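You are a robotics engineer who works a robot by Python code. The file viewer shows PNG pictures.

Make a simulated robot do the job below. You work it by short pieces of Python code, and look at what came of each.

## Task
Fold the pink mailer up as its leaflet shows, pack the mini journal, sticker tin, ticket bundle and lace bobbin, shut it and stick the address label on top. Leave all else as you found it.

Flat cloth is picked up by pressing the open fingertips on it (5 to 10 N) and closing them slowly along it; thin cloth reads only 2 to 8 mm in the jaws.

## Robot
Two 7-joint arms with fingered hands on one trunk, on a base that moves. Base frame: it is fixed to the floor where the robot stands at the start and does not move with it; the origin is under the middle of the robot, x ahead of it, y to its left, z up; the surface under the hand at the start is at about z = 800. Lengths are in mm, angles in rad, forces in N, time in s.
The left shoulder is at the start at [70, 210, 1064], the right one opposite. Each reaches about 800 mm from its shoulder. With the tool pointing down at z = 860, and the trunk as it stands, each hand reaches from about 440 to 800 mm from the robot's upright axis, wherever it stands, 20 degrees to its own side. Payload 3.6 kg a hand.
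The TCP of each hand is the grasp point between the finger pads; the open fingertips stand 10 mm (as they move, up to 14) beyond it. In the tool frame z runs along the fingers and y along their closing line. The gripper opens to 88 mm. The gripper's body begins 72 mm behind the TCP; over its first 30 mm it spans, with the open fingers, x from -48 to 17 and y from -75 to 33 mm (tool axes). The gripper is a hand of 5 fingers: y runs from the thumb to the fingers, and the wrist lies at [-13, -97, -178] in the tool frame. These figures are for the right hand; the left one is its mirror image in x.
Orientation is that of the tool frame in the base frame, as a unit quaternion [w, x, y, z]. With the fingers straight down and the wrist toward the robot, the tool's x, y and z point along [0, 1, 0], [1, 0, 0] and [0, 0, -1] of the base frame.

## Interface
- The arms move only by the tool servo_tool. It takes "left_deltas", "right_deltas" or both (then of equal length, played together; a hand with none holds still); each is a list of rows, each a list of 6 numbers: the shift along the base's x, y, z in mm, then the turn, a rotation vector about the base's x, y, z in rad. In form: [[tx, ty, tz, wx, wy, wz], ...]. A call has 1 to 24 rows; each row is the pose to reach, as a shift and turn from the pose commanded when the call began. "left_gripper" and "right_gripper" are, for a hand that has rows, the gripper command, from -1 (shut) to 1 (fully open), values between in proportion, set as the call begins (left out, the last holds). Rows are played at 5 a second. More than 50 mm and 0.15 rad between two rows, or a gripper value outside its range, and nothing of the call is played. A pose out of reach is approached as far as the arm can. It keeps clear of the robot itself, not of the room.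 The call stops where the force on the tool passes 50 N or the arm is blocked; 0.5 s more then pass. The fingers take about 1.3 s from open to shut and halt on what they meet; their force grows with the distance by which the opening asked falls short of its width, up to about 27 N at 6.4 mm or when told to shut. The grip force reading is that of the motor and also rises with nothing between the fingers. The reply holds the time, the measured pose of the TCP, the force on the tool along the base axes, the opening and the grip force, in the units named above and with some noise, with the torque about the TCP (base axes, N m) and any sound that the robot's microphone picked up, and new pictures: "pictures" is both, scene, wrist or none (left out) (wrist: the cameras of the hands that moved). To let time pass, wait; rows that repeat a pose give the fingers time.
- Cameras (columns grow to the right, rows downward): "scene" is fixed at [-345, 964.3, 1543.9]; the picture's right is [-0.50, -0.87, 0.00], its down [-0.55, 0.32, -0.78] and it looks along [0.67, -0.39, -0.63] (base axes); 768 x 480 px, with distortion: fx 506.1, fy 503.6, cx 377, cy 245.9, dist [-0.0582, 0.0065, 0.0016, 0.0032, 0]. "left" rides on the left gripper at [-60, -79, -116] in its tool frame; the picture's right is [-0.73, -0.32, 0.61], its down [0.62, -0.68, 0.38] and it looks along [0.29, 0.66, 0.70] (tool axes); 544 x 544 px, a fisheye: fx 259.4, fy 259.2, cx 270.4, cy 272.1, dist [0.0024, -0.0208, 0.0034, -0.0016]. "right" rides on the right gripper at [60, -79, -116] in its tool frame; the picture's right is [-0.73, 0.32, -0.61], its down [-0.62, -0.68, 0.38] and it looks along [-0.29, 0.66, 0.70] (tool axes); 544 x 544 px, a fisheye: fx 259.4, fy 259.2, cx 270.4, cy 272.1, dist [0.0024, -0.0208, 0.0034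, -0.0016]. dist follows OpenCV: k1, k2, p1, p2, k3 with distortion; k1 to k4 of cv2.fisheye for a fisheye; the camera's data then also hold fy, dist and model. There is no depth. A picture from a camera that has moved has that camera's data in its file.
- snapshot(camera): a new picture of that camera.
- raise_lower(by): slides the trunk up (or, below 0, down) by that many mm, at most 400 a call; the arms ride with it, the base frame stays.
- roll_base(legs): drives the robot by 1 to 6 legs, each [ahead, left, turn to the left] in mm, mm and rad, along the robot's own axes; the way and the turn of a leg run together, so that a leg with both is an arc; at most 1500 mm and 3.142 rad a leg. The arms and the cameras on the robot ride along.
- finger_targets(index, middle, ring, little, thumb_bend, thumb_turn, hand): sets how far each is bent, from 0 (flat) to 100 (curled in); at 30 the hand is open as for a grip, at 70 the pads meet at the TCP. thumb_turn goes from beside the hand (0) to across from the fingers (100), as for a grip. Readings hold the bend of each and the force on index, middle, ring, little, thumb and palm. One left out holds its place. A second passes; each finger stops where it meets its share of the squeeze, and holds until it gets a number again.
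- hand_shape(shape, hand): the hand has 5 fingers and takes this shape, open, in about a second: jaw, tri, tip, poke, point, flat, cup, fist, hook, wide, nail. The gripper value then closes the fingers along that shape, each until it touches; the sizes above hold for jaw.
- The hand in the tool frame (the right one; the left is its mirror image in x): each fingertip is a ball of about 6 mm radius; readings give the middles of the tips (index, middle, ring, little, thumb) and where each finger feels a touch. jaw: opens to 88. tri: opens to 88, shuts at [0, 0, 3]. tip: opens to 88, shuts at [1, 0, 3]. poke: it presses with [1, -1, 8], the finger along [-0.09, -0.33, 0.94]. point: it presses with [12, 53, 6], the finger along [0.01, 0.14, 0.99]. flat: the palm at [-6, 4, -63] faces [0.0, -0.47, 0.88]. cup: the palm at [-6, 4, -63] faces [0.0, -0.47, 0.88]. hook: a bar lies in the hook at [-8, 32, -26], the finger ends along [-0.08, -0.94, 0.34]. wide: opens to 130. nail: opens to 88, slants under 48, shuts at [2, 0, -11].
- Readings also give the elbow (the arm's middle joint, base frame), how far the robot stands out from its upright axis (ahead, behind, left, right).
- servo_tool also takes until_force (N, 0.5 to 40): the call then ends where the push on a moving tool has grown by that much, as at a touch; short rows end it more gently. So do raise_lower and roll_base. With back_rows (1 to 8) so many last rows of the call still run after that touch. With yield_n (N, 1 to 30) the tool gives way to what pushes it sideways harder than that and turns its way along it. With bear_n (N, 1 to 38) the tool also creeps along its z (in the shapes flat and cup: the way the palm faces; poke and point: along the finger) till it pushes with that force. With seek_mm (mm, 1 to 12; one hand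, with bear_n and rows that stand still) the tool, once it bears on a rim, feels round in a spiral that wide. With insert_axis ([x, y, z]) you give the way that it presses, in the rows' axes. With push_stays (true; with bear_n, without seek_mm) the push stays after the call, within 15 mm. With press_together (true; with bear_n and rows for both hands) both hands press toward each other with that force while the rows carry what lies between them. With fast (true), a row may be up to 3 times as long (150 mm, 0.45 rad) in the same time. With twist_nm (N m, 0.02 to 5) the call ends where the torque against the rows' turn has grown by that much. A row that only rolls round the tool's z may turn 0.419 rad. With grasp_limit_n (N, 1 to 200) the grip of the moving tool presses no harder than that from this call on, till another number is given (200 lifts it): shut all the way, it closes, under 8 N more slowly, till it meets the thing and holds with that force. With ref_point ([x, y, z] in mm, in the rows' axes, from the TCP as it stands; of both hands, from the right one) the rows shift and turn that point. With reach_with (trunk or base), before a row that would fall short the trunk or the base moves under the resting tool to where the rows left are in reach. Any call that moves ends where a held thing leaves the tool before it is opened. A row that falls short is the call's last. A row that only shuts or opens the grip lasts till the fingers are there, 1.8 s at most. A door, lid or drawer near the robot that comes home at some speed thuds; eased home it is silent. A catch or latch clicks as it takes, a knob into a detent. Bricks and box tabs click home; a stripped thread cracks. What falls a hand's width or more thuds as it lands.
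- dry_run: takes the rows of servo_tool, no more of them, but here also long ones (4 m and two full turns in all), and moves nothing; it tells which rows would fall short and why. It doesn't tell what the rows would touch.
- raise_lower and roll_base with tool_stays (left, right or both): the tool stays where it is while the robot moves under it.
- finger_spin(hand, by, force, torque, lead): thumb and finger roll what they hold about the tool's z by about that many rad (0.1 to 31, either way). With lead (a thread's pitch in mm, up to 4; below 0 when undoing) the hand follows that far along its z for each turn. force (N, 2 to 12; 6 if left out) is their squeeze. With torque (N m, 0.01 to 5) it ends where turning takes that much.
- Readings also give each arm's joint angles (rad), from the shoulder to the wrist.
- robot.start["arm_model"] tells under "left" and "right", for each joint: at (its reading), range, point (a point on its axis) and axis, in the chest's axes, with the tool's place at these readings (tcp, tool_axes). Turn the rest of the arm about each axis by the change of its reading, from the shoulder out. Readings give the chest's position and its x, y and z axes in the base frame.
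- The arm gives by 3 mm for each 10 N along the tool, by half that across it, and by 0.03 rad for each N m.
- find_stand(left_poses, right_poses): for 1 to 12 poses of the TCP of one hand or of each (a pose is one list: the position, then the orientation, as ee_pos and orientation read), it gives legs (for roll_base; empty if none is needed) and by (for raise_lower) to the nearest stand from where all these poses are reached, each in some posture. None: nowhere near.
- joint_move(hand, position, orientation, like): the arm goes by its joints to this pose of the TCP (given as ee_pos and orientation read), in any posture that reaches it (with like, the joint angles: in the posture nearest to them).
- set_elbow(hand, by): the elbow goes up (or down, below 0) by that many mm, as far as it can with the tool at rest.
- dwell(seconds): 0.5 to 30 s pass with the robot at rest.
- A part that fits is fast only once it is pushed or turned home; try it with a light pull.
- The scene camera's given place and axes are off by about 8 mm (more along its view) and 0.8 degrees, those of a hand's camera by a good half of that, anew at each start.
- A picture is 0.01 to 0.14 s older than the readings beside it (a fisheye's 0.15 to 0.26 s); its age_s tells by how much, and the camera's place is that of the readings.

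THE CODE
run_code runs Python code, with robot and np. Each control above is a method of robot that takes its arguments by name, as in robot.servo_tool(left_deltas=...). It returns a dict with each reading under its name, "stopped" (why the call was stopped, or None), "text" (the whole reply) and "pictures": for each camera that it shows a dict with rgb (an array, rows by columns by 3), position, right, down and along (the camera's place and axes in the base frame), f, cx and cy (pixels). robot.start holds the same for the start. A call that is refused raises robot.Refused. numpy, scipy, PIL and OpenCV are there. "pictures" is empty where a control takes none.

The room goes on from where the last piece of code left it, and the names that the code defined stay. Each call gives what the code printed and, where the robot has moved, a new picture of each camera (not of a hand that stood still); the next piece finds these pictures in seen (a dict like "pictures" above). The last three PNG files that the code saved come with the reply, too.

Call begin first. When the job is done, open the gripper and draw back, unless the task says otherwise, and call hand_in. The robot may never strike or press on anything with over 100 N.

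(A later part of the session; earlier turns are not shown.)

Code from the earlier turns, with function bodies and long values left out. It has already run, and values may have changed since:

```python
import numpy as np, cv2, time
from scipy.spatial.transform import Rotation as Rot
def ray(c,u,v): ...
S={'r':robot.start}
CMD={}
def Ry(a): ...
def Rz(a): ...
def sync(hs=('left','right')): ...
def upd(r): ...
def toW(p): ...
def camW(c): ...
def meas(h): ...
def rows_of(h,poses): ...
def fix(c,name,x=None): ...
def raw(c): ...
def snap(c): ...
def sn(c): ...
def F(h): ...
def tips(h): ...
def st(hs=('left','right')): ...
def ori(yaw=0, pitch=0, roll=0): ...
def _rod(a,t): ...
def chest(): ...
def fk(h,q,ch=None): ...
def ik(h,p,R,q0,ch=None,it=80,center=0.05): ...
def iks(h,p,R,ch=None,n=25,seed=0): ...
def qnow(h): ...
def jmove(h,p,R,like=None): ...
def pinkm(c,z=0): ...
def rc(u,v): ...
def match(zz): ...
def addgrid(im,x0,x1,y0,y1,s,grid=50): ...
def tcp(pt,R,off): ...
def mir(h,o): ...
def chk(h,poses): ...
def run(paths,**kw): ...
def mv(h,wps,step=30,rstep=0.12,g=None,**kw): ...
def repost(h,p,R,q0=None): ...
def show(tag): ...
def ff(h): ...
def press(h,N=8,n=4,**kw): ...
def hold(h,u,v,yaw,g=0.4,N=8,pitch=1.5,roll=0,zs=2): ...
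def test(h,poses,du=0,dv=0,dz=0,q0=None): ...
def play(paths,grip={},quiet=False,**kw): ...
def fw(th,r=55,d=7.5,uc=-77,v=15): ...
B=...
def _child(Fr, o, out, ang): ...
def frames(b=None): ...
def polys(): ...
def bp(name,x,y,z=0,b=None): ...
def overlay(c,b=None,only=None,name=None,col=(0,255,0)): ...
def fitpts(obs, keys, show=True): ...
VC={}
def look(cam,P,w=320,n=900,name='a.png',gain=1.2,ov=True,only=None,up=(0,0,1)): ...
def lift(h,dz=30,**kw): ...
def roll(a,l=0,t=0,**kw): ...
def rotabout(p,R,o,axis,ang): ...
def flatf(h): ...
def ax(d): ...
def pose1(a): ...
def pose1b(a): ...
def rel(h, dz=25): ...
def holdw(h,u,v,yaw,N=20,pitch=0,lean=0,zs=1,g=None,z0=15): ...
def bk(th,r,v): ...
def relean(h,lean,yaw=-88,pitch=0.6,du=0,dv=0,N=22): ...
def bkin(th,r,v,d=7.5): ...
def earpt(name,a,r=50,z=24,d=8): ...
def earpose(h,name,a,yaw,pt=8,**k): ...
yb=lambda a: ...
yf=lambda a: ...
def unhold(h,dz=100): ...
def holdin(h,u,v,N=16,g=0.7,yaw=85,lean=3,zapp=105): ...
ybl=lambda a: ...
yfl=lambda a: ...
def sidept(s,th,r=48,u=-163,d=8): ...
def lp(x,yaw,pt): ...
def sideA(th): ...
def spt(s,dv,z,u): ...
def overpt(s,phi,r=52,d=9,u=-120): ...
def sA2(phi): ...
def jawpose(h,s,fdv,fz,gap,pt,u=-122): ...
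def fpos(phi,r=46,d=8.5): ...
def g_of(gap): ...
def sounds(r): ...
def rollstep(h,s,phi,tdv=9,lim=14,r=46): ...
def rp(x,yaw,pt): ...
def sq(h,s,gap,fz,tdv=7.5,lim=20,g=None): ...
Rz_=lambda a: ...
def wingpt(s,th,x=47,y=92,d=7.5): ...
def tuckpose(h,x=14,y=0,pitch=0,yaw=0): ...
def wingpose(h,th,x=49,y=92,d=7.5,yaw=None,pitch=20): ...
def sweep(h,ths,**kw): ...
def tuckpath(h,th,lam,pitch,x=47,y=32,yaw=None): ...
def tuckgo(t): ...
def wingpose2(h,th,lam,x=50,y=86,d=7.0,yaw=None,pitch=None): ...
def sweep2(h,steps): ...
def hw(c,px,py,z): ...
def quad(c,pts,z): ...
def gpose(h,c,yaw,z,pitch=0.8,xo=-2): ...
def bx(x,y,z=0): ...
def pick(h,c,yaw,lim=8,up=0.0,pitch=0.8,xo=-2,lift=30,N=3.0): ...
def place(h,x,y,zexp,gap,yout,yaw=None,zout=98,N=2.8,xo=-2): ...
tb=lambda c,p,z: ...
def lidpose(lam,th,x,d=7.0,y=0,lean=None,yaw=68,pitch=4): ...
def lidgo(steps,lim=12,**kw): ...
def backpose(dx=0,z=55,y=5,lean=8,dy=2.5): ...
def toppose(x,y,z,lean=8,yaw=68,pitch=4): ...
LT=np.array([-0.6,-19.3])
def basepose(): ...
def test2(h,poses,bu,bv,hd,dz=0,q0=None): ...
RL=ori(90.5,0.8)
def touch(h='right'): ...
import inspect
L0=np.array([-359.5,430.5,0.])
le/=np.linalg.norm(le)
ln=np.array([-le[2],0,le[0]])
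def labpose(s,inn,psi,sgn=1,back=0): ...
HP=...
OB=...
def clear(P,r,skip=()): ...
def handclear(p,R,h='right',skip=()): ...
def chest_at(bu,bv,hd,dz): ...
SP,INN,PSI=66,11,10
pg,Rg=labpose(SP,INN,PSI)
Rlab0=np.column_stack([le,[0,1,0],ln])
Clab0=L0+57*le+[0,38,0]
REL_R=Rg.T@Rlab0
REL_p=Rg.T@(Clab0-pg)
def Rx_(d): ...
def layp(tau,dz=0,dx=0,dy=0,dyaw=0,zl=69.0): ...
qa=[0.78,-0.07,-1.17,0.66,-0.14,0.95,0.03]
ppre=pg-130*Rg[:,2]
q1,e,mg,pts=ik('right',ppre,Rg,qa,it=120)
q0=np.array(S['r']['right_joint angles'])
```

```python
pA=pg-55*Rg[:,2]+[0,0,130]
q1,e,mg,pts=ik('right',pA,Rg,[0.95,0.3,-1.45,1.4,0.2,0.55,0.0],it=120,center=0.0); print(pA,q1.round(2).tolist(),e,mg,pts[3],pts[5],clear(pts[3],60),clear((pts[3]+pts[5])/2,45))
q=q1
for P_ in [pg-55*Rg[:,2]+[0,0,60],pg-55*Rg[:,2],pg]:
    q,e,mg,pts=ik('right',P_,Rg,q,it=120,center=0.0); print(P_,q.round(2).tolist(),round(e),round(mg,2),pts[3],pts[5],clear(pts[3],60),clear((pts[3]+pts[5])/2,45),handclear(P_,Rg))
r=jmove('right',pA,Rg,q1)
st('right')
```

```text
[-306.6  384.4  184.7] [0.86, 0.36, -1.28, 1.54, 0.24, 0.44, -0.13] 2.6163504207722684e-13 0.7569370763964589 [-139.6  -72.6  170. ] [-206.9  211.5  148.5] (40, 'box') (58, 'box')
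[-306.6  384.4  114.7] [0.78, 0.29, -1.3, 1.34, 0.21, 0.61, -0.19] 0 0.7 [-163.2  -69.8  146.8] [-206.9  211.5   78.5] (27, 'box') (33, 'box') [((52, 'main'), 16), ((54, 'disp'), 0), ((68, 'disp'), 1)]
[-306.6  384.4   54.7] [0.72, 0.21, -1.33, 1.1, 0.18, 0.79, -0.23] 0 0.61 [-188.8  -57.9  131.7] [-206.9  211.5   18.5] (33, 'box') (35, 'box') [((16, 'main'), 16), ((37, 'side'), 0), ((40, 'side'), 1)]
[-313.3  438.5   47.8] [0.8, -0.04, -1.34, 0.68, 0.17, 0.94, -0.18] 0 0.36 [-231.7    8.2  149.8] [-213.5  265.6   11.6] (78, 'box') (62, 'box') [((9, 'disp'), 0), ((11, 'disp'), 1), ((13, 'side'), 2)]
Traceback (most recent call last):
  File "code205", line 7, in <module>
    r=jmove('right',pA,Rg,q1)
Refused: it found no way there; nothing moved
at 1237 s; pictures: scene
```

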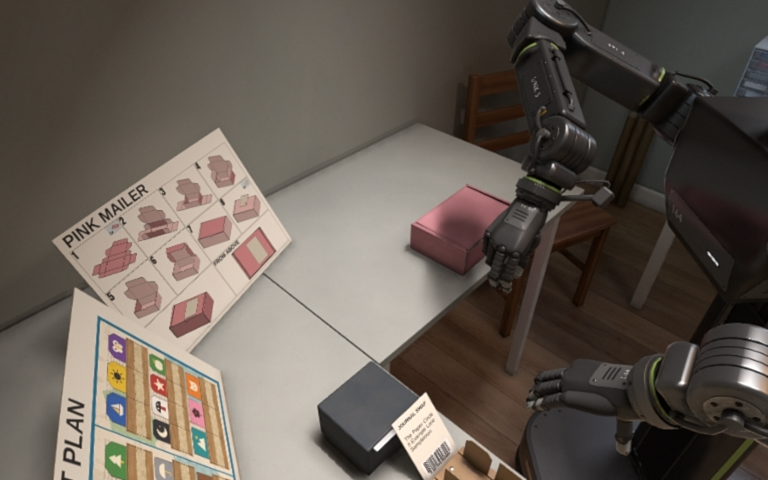

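```python
p,R=CMD['left']; print(R.round(2))
test('left',[(np.array([-530,520,235.]),ori(-10,0))],q0=S['r']['left_joint angles'])
mv('left',[(np.array([-530,520,235.]),ori(-10,0))],step=25,until_force=8)
st('left')
for tgt,qq in [(pA,q1),(pA+[0,0,40],q1),(ppre,[0.8,0.55,-1.2,1.89,0.1,0.31,0.1])]:
    try:
        r=jmove('right',tgt,Rg,np.array(qq)); break
    except robot.Refused as e: print('ref',e)
st('right')
```

```text
[[-0.  1. -0.]
 [ 1.  0.  0.]
 [ 0. -0. -1.]]
left 0 0 0 
   [1.57 1.51 -1.40 1.69 2.05 -1.28 -0.81] e0 m0.13 elb[-843, 362, 363]
left p [-530.9  520.7  234.3] F [-0.   0.9 -0.6] gap 87.6 ff [0.0, 0.0, 0.0, 0.0, 0.0, 0.1] q [1.56, 1.51, -1.38, 1.71, 2.05, -1.28, -0.8] elb [-842.  361.  363.]
ref it found no way there; nothing moved
ref it found no way there; nothing moved
ref it found no way there; nothing moved
right p [-303.9  276.2  227.1] F [ 0.4 -0.5 -0.8] gap 25.1 ff [0.1, 0.1, 0.0, 0.1, 0.0, 0.0] q [2.05, 0.35, -1.89, 2.04, 1.31, -0.85, 1.08] elb [-118.  -45.  482.]
at 1241 s; pictures: scene, left
```

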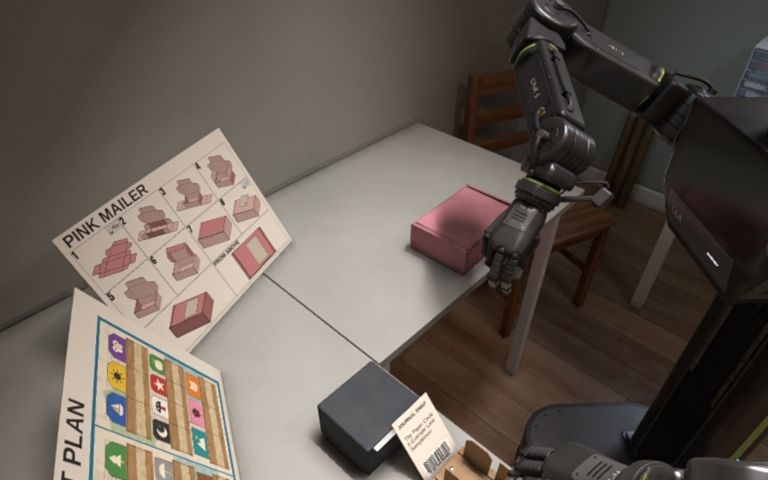

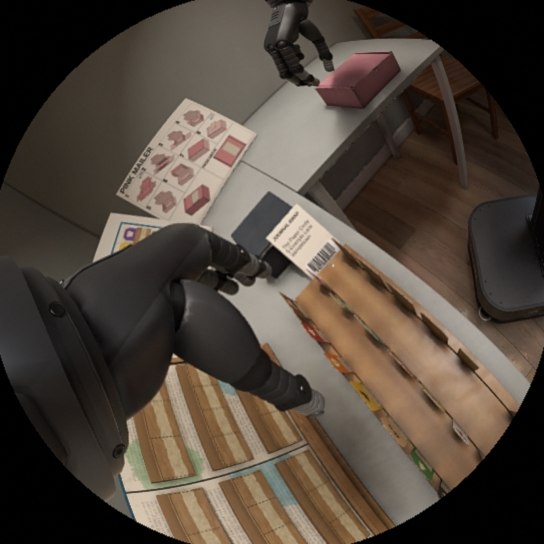

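```python
q0=np.array(S['r']['right_joint angles'])
q1,e,mg,pts=ik('right',pA+[0,0,30],Rg,[0.95,0.3,-1.45,1.4,0.2,0.55,0.0],it=120,center=0.0)
WP=[]
for t in np.linspace(0,1,17)[1:]:
    o=fk('right',q0+(q1-q0)*t,chest()); WP.append((o[0],o[1]))
WP[-1]=(pA+[0,0,30],Rg)
d=robot.dry_run(right_deltas=rows_of('right',WP)); print(d['text'][:1500])
print([w[0].round().tolist() for w in WP[::3]])
```

```text
every row is in reach
right fingertips at the last pose, as now bent (base frame): [[-17.0, 620.0, 1023.0], [-8.0, 625.0, 1032.0], [37.0, 589.0, 1031.0], [45.0, 588.0, 1038.0], [14.0, 630.0, 1001.0]]
[[-317.0, 292.0, 229.0], [-346.0, 338.0, 237.0], [-356.0, 371.0, 248.0], [-349.0, 390.0, 252.0], [-329.0, 395.0, 242.0], [-307.0, 384.0, 215.0]]
at 1241 s; pictures: scene
```

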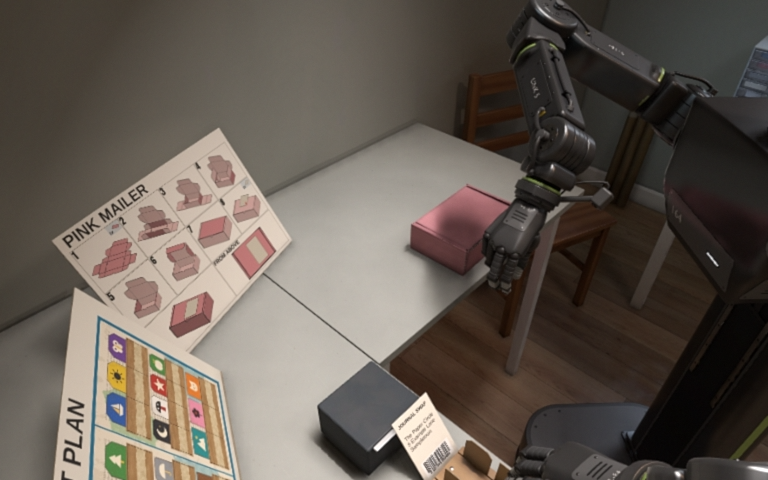

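```python
for i in range(0,16,4):
    r=mv('right',WP[i:i+4],step=25,rstep=0.1)
    st('right')
    if r['stopped'] or r.get('short'): break
```

```text
right p [-344.5  339.3  237.7] F [0.4 0.7 0.6] gap 25.1 ff [0.0, 0.0, 0.1, 0.0, 0.1, 0.1] q [1.85, 0.35, -1.82, 1.94, 1.03, -0.47, 0.88] elb [-103.  -29.  429.]
right p [-354.8  380.9  250.6] F [ 0.5 -0.4  1.5] gap 25.1 ff [0.1, 0.1, 0.0, 0.0, 0.0, 0.0] q [1.55, 0.36, -1.65, 1.83, 0.61, -0.2, 0.73] elb [-90. -27. 347.]
right p [-336.9  396.8  248.8] F [-0.1 -0.5  0.5] gap 25.1 ff [0.0, 0.0, 0.0, 0.0, 0.0, 0.0] q [1.18, 0.37, -1.4, 1.72, 0.27, 0.05, 0.45] elb [-107.  -44.  250.]
right p [-306.5  385.7  216.1] F [-0.2  0.7 -0.3] gap 25.1 ff [0.0, 0.1, 0.0, 0.1, 0.0, 0.1] q [0.84, 0.36, -1.18, 1.62, 0.03, 0.36, 0.08] elb [-141.  -74.  168.]
at 1249 s; pictures: scene, right
```

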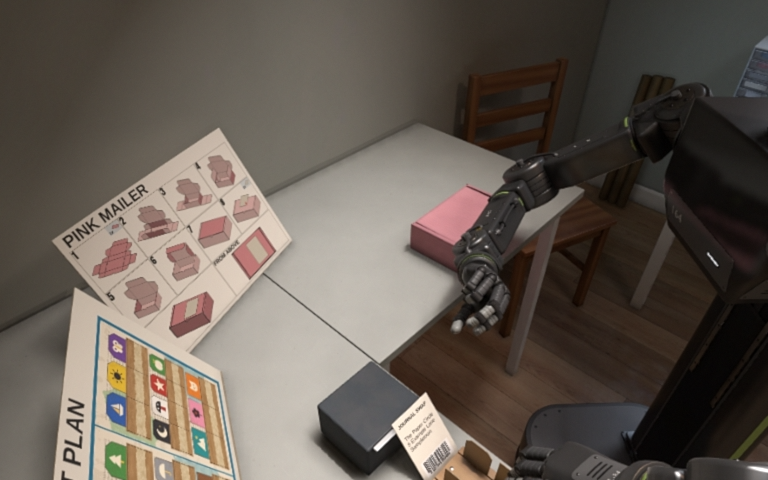

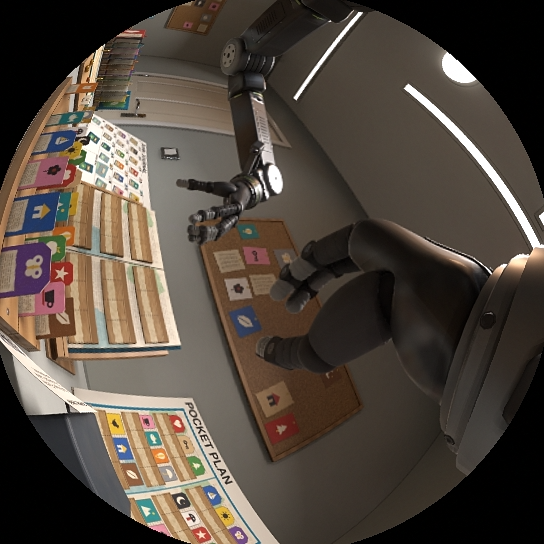

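```python
upd(robot.set_elbow(hand='right',by=35)); sync(['right']); st('right')
def elb(h='right'): return toW(S['r'][h+'_elbow'])
for dz in [100,60,30,0]:
    r=mv('right',[(pg-50*Rg[:,2]+[0,0,dz],Rg)],step=15,until_force=6)
    st('right'); print(clear(elb(),55))
    if r['stopped'] or clear(elb(),55)[0]<20: break
look('right',L0+66*le,w=200,name='c.png',ov=False,gain=1.1)
look('left',L0+66*le+[0,-60,0],w=330,name='a.png',ov=False,gain=1.2)
look('scene',L0+66*le+[60,-120,0],w=420,name='b.png',ov=False,gain=1.2)
```

```text
right p [-305.5  385.8  216.1] F [ 0.1 -0.3  0.3] gap 25.1 ff [0.0, 0.0, 0.1, 0.0, 0.0, 0.0] q [0.98, 0.4, -1.36, 1.62, 0.51, 0.4, -0.29] elb [-122.  -69.  198.]
right p [-308.   388.3  153.3] F [-0.  -0.1 -0.1] gap 25.1 ff [0.0, 0.0, 0.0, 0.0, 0.0, 0.1] q [0.9, 0.34, -1.41, 1.46, 0.45, 0.54, -0.31] elb [-140.  -65.  175.]
(50, 'box')
right p [-307.7  389.5  112.7] F [-0.   0.3  0. ] gap 25.1 ff [0.1, 0.1, 0.0, 0.0, 0.0, 0.0] q [0.85, 0.3, -1.43, 1.33, 0.41, 0.64, -0.32] elb [-154.  -62.  163.]
(43, 'box')
right p [-307.6  388.6   82.9] F [-0.5  0.5  0. ] gap 25.1 ff [0.0, 0.0, 0.1, 0.0, 0.0, 0.0] q [0.84, 0.26, -1.47, 1.22, 0.43, 0.73, -0.35] elb [-164.  -55.  154.]
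(39, 'box')
right p [-308.5  389.5   52.5] F [ 0.2 -0.3 -0.2] gap 25.1 ff [0.0, 0.0, 0.0, 0.1, 0.1, 0.1] q [0.81, 0.21, -1.49, 1.09, 0.41, 0.82, -0.35] elb [-178.  -46.  146.]
(41, 'box')
at 1259 s; pictures: scene, right, c.png, a.png, b.png
```

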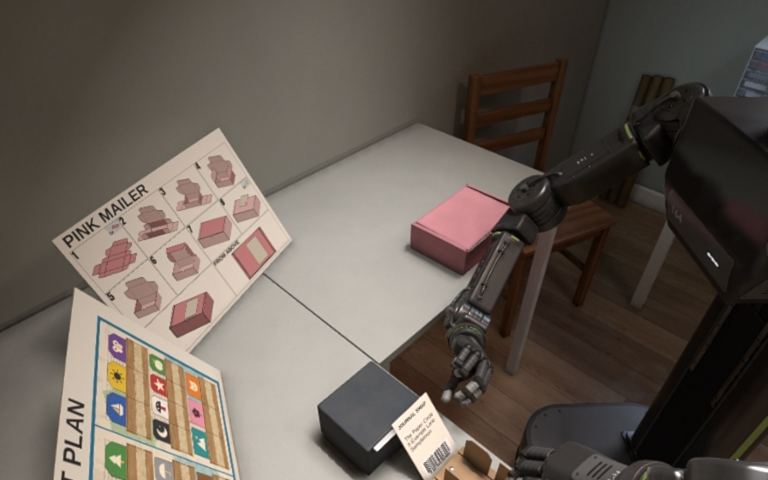

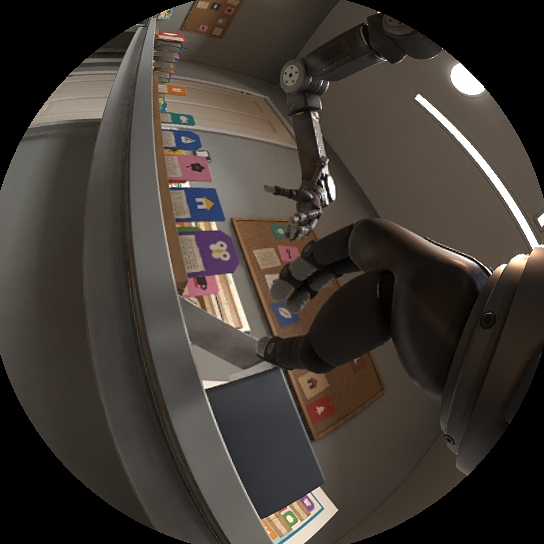

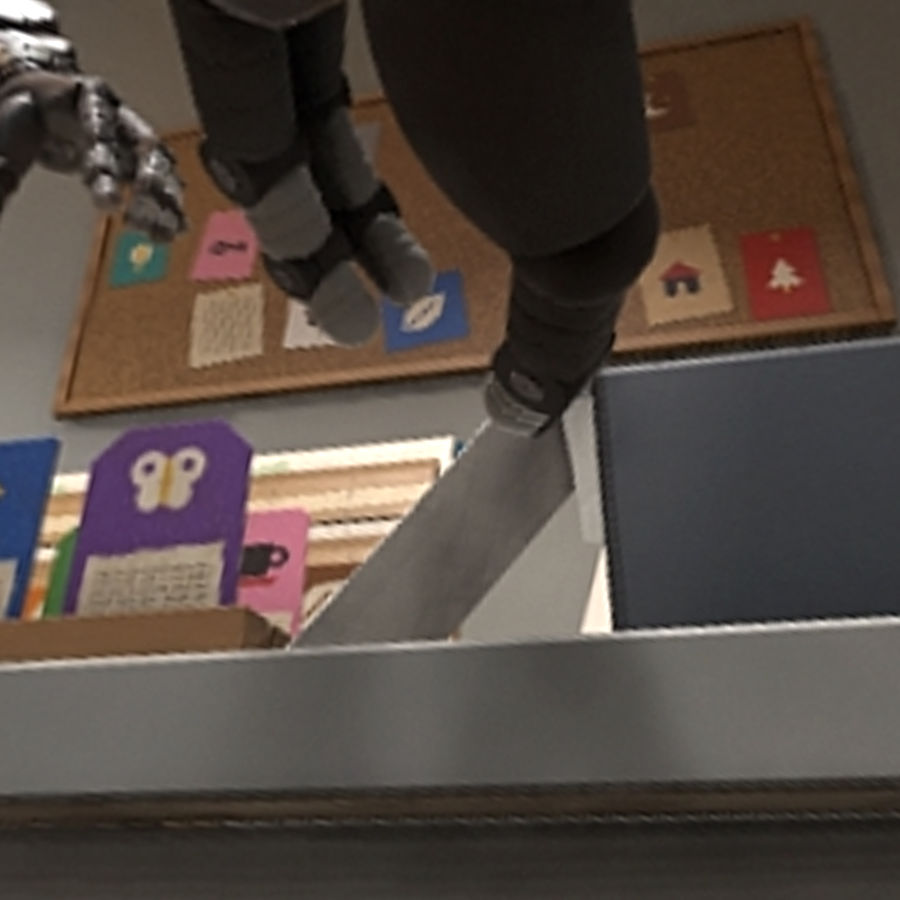

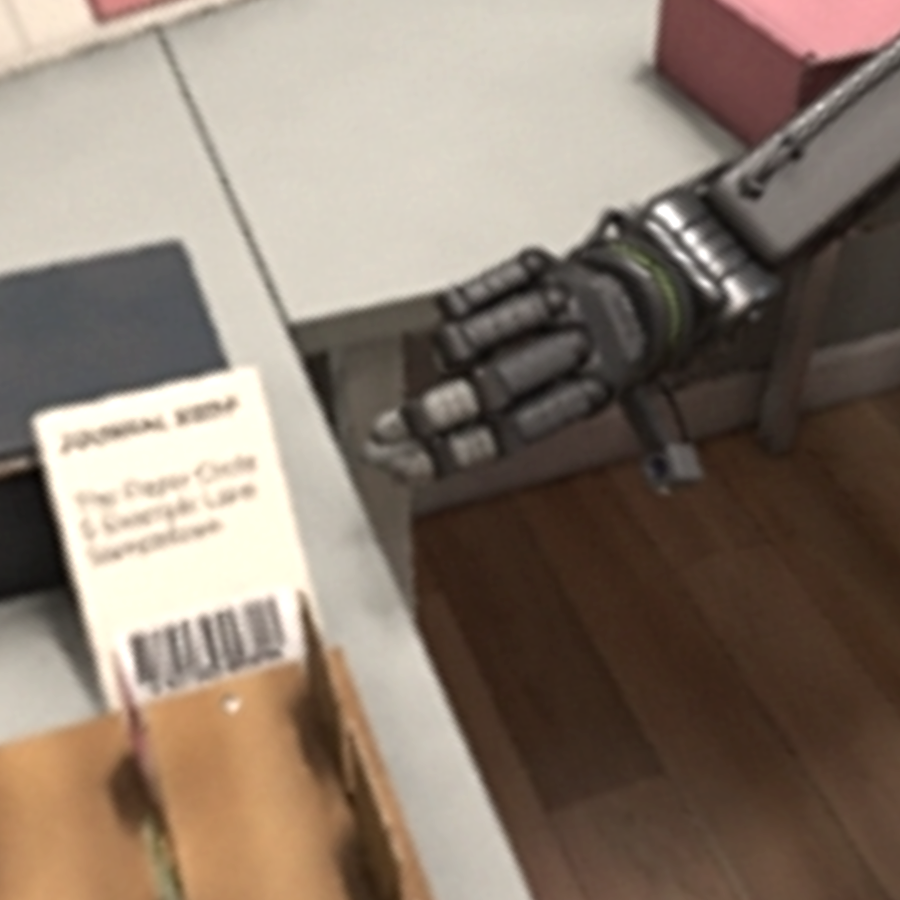

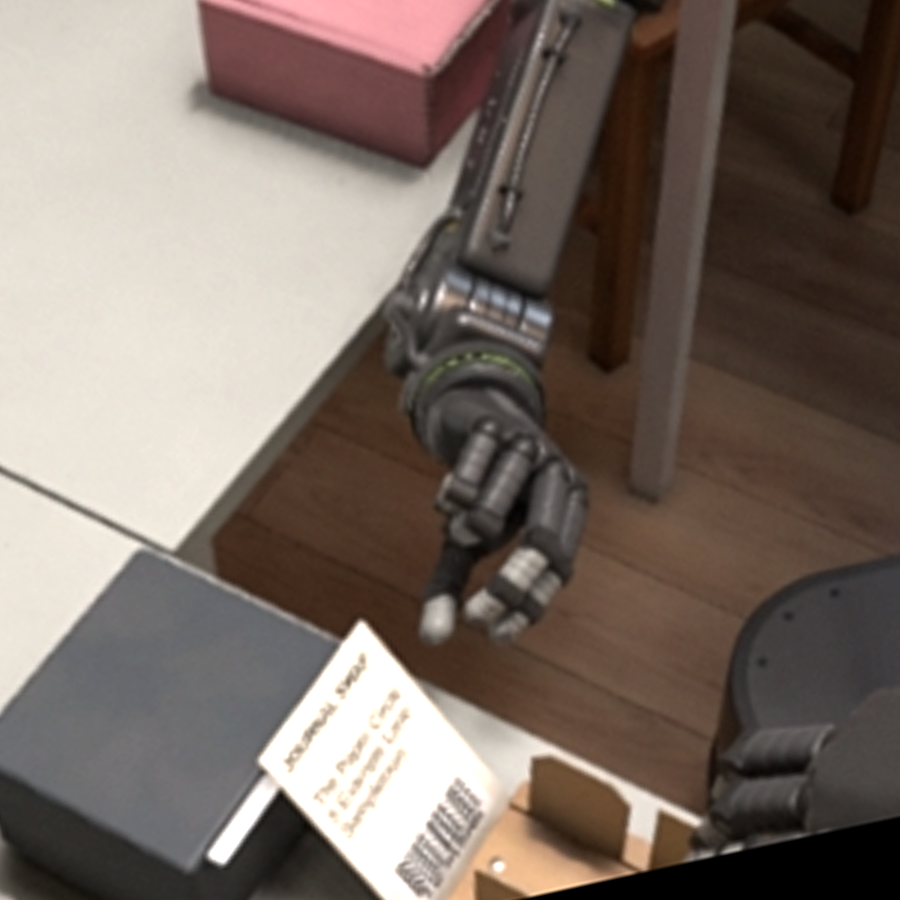

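```python
c=VC['c']
def hv(c,px,py,v):
    o=np.array(c['position'],float); d=np.array(ray(c,px,py)); d=d[1] if d.ndim==2 else d
    return o+d*(v-o[1])/d[1]
for px,py,v in [(295,645,430.5),(490,420,430.5),(450,638,507),(574,487,507),(596,376,441),(614,630,441)]:
    P=hv(c,px,py,v); print(P,'s',round((P-L0)@le,1),'n',round((P-L0)@ln,1))
print([(round((t-L0)@le,1),round(t[1]-L0[1],1),round((t-L0)@ln,1)) for t in tips('right')])
for b in [30,15]:
    r=mv('right',[(pg-b*Rg[:,2],Rg)],step=8,until_force=4)
    print(b,ff('right'),F('right'))
look('right',L0+66*le,w=150,name='c.png',ov=False,gain=1.2)
look('left',L0+66*le+[0,0,0],w=200,name='a.png',ov=False,gain=1.0)
look('scene',L0+66*le+[0,0,0],w=200,name='b.png',ov=False,gain=1.0)
print([(round((t-L0)@le,1),round(t[1]-L0[1],1),round((t-L0)@ln,1)) for t in tips('right')])
```

```text
[-346.2  430.5    5.3] s 13.1 n -5.9
[-304.4  430.5   53.9] s 77.1 n -2.2
[-329.4  507.    26.5] s 40.0 n -3.2
[-290.3  507.    71.5] s 99.5 n -0.1
[-280.2  441.    69.1] s 104.8 n -9.0
[-281.4  441.     7.7] s 59.8 n -50.8
[(np.float64(65.8), np.float64(-38.7), np.float64(18.7)), (np.float64(79.9), np.float64(-36.7), np.float64(18.4)), (np.float64(102.1), np.float64(-83.7), np.float64(-6.5)), (np.float64(111.1), np.float64(-87.2), np.float64(-7.3)), (np.float64(73.2), np.float64(-37.3), np.float64(-19.3))]
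30 [0.  0.1 0.1 0.1 0.  0. ] [-0.4  0.3  0.9]
15 [0.  0.  0.1 0.1 0.  0.1] [ 0.4 -0.1 -0.4]
[(np.float64(60.2), np.float64(-4.4), np.float64(19.3)), (np.float64(74.3), np.float64(-2.4), np.float64(19.0)), (np.float64(96.6), np.float64(-49.3), np.float64(-5.9)), (np.float64(105.6), np.float64(-52.8), np.float64(-6.7)), (np.float64(67.7), np.float64(-2.9), np.float64(-18.7))]
at 1262 s; pictures: scene, right, c.png, a.png, b.png
```

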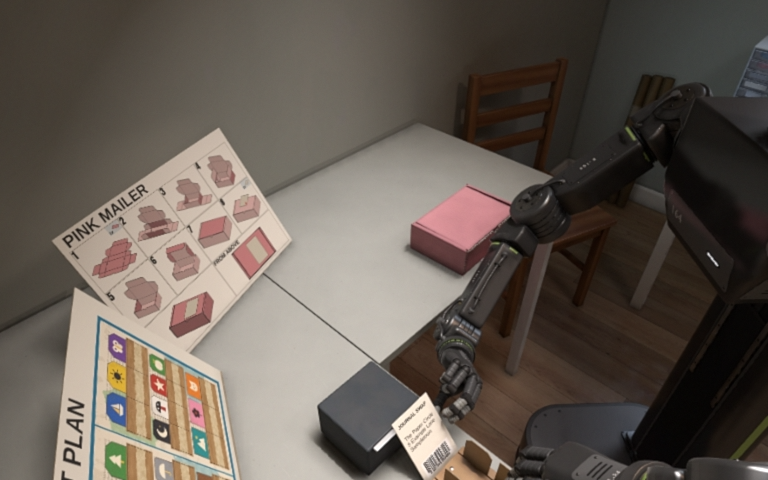

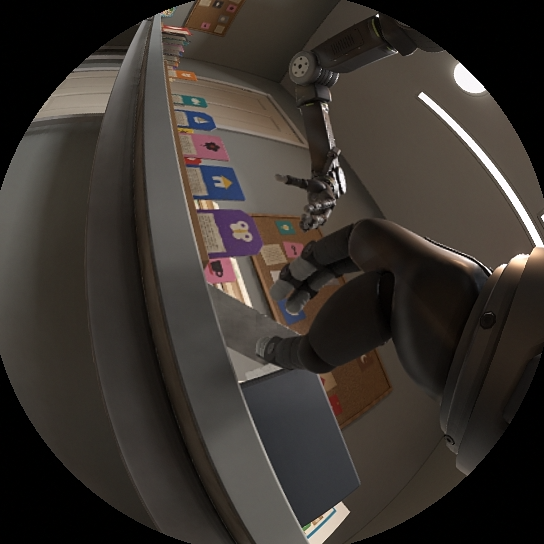

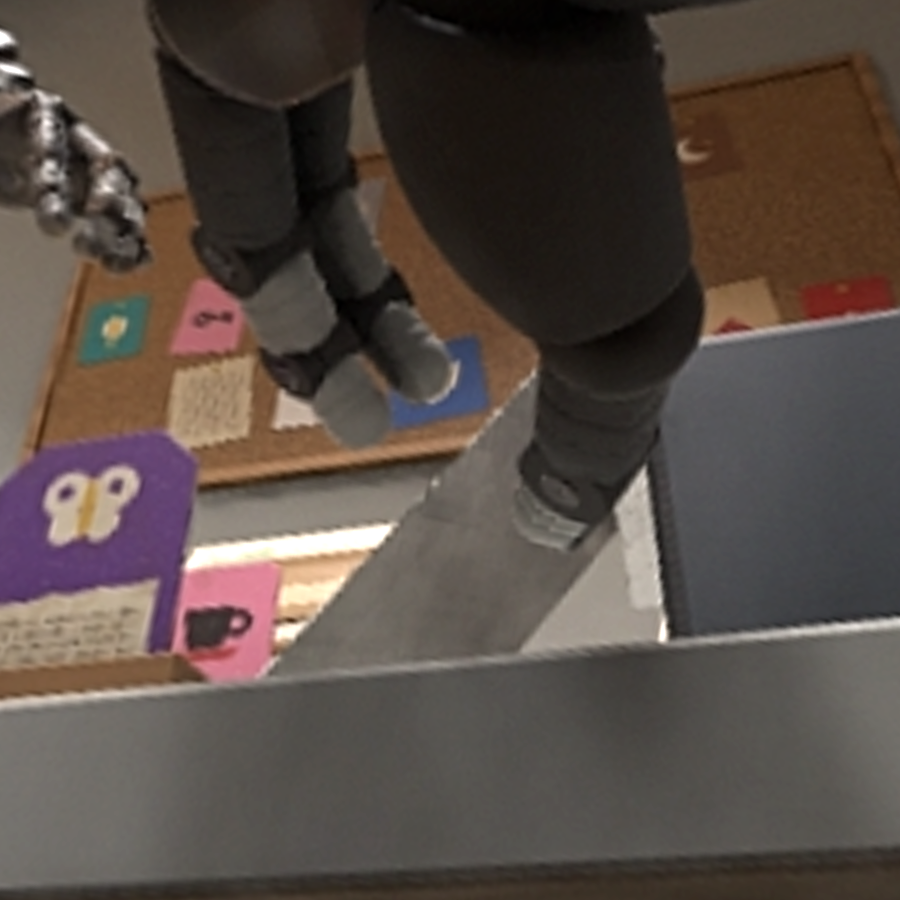

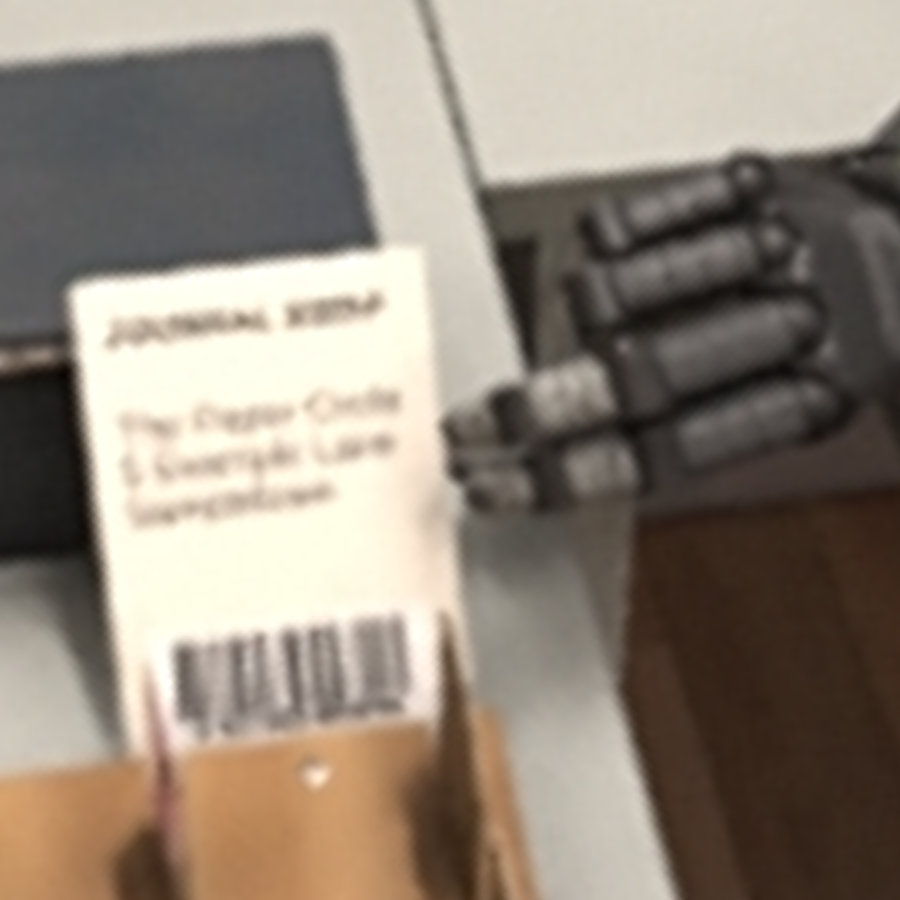

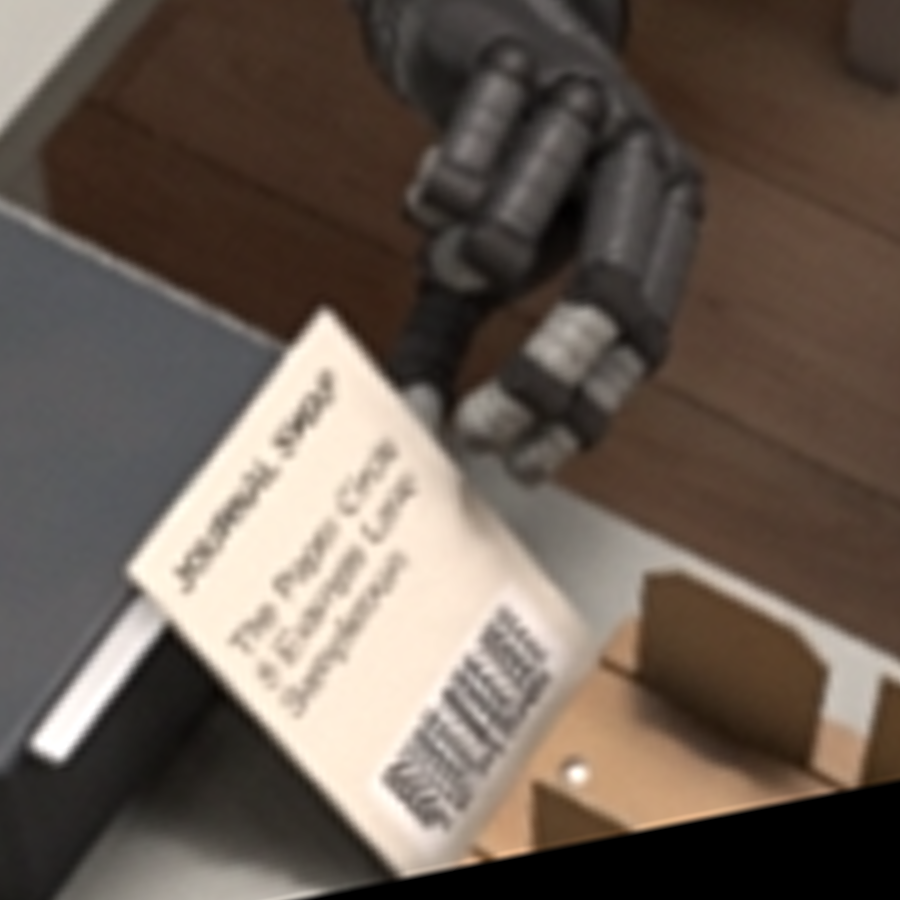

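```python
pg2=pg+[0,2,0]-0.5*ln
r=mv('right',[(pg2,Rg)],step=5,until_force=4)
print(ff('right'),F('right'))
print([(round((t-L0)@le,1),round(t[1]-L0[1],1),round((t-L0)@ln,1)) for t in tips('right')[[0,1,4]]])
if ff('right').max()<0.6:
    play({'right':[(pg2,Rg)]*6},grip={'right':-1.0},grasp_limit_n=10)
    print(ff('right'),F('right'),S['r']['right_finger_gap'],S['r']['right_fingertips'],touch())
look('right',L0+66*le,w=150,name='c.png',ov=False,gain=1.2)
look('left',L0+66*le+[0,0,0],w=200,name='a.png',ov=False,gain=1.0)
look('scene',L0+66*le+[0,0,0],w=200,name='b.png',ov=False,gain=1.0)
```

```text
[0. 0. 0. 0. 0. 0.] [-0.2 -0.2  0.7]
[(np.float64(57.1), np.float64(11.6), np.float64(18.0)), (np.float64(71.2), np.float64(13.6), np.float64(17.7)), (np.float64(64.6), np.float64(13.1), np.float64(-20.0))]
[4.2 5.8 0.  0.  7.  0. ] [-1.5  1.7  2.9] 0.1 [[6.9, 5.4, 3.3], [-7.8, 6.2, 3.1], [-19.4, -6.2, -53.0], [-30.4, -6.6, -56.7], [-0.1, -2.0, 0.9]] right_touch: [[7.3, 1.6, 2.7], [-8.4, 2.7, 3.5], -, -, [-0.5, 1.4, 1.0]]
at 1265 s; pictures: scene, right, c.png, a.png, b.png
```

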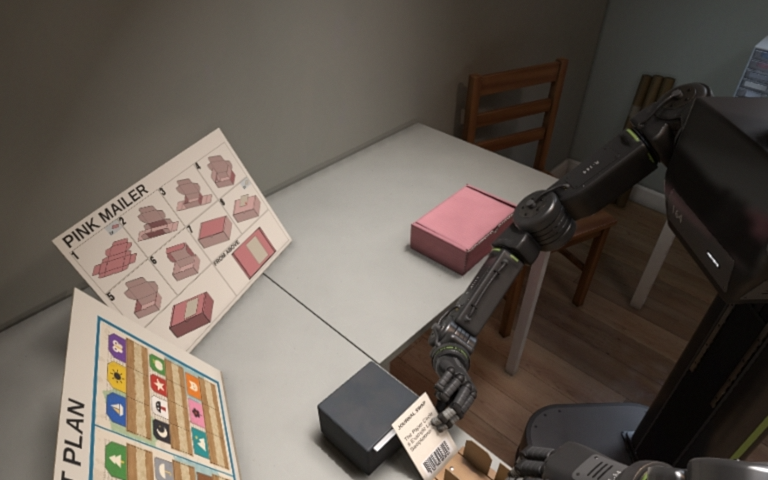

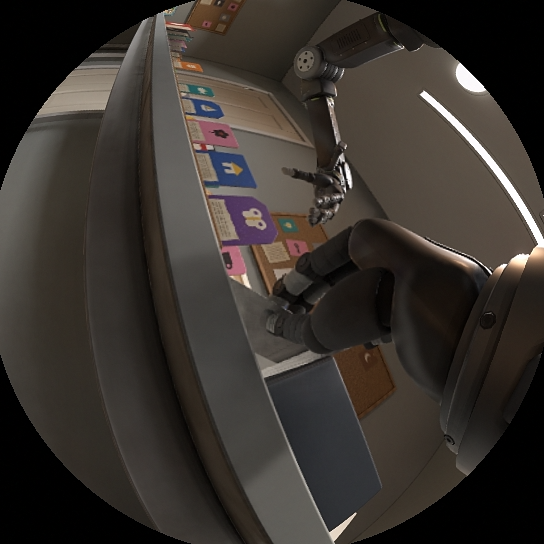

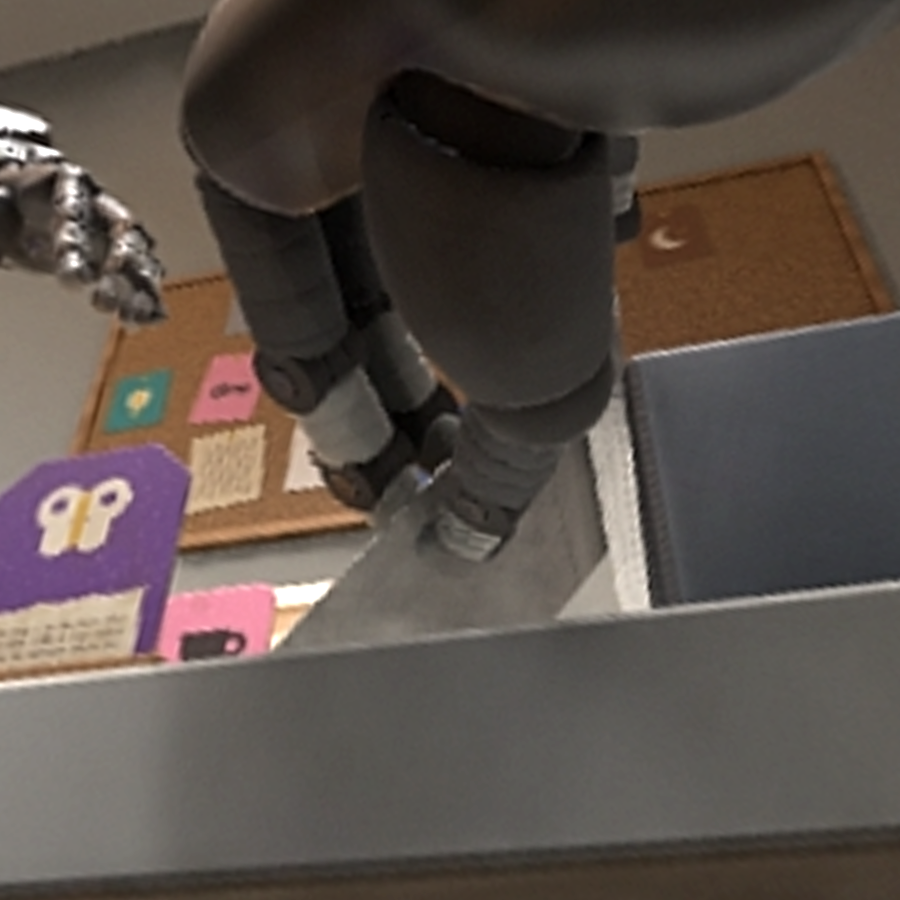

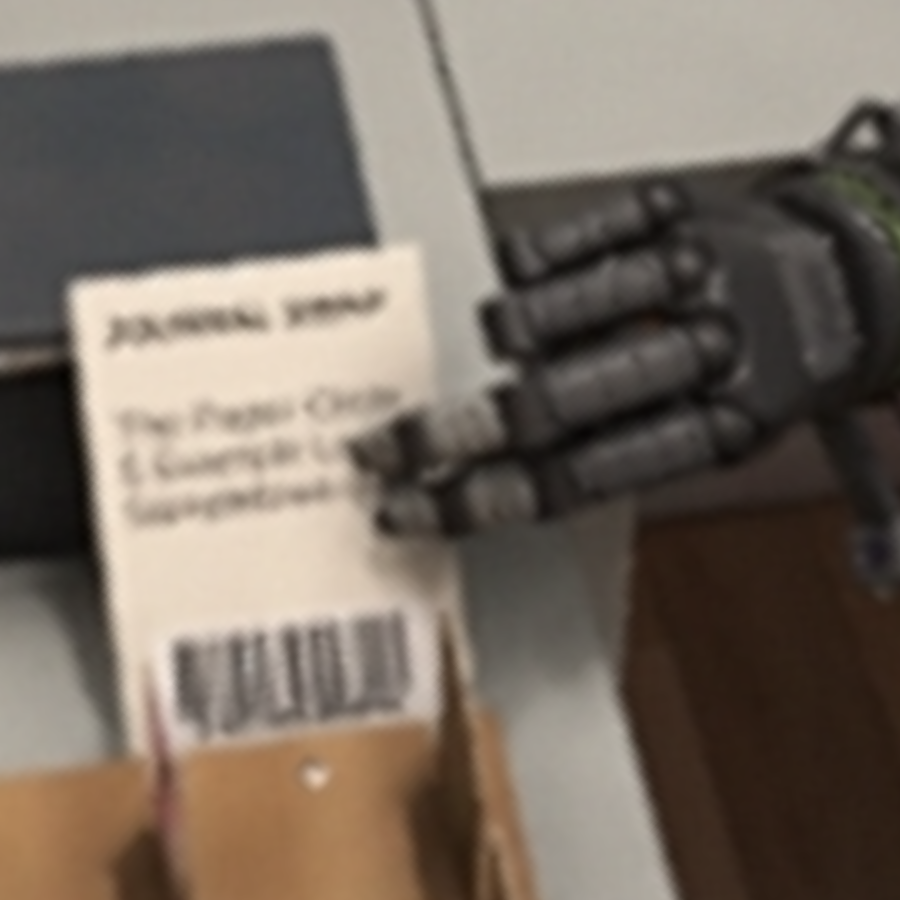

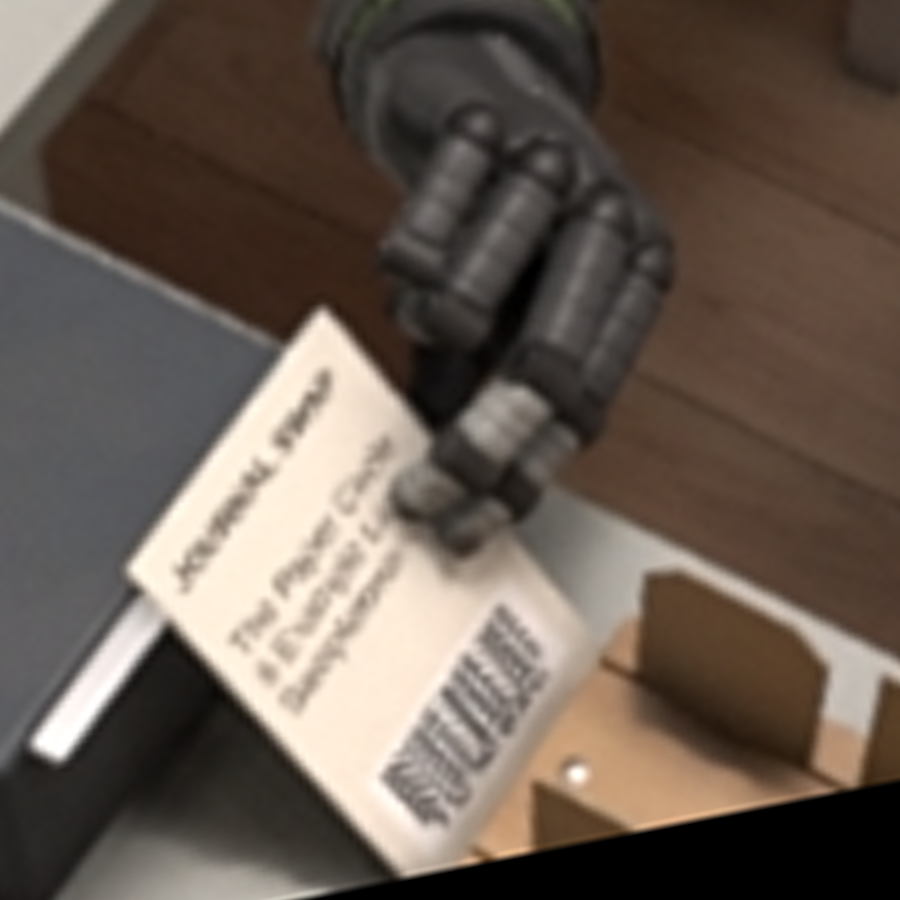

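```python
for d in [[1,-1,5],[4,-4,15],[5,-8,35]]:
    r=mv('right',[(pg2+d,Rg)],step=5)
    print(d,ff('right'),F('right'),np.array(S['r']['right_fingertips'])[[0,1,4]].tolist(),touch())
    if r['stopped'] or np.linalg.norm(F('right'))>6: break
P_=meas('right')[0]+[0,25,0]
look('right',P_,w=200,name='c.png',ov=False,gain=1.2)
look('left',P_,w=220,name='a.png',ov=False,gain=1.0)
look('scene',P_,w=220,name='b.png',ov=False,gain=1.0)
```

```text
[1, -1, 5] [3.5 4.9 0.  0.1 8.  0. ] [-0.7  0.6 -0.4] [[7.0, 4.5, 2.9], [-7.8, 6.2, 3.1], [0.0, -3.2, 2.4]] right_touch: [[6.6, 0.6, 3.0], [-8.6, 2.0, 3.3], -, -, [0.4, 0.6, 2.3]]
[4, -4, 15] [3.8 4.5 0.1 0.1 8.3 0. ] [ 0.4  0.6 -1.1] [[7.0, 5.9, 3.3], [-8.1, 5.7, 3.2], [0.0, -3.2, 2.4]] right_touch: [[7.3, 2.0, 2.9], [-7.6, 0.9, 2.1], -, -, [0.1, 1.3, 2.4]]
[5, -8, 35] [3.2 5.2 0.1 0.  8.5 0. ] [ 0.4 -0.6 -1. ] [[7.9, 6.1, 3.8], [-6.1, 3.7, 1.4], [0.8, -3.1, 2.2]] right_touch: [[7.4, 2.4, 2.9], [-6.1, 0.5, 1.5], -, -, [0.3, 0.7, 2.8]]
at 1269 s; pictures: scene, right, c.png, a.png, b.png
```

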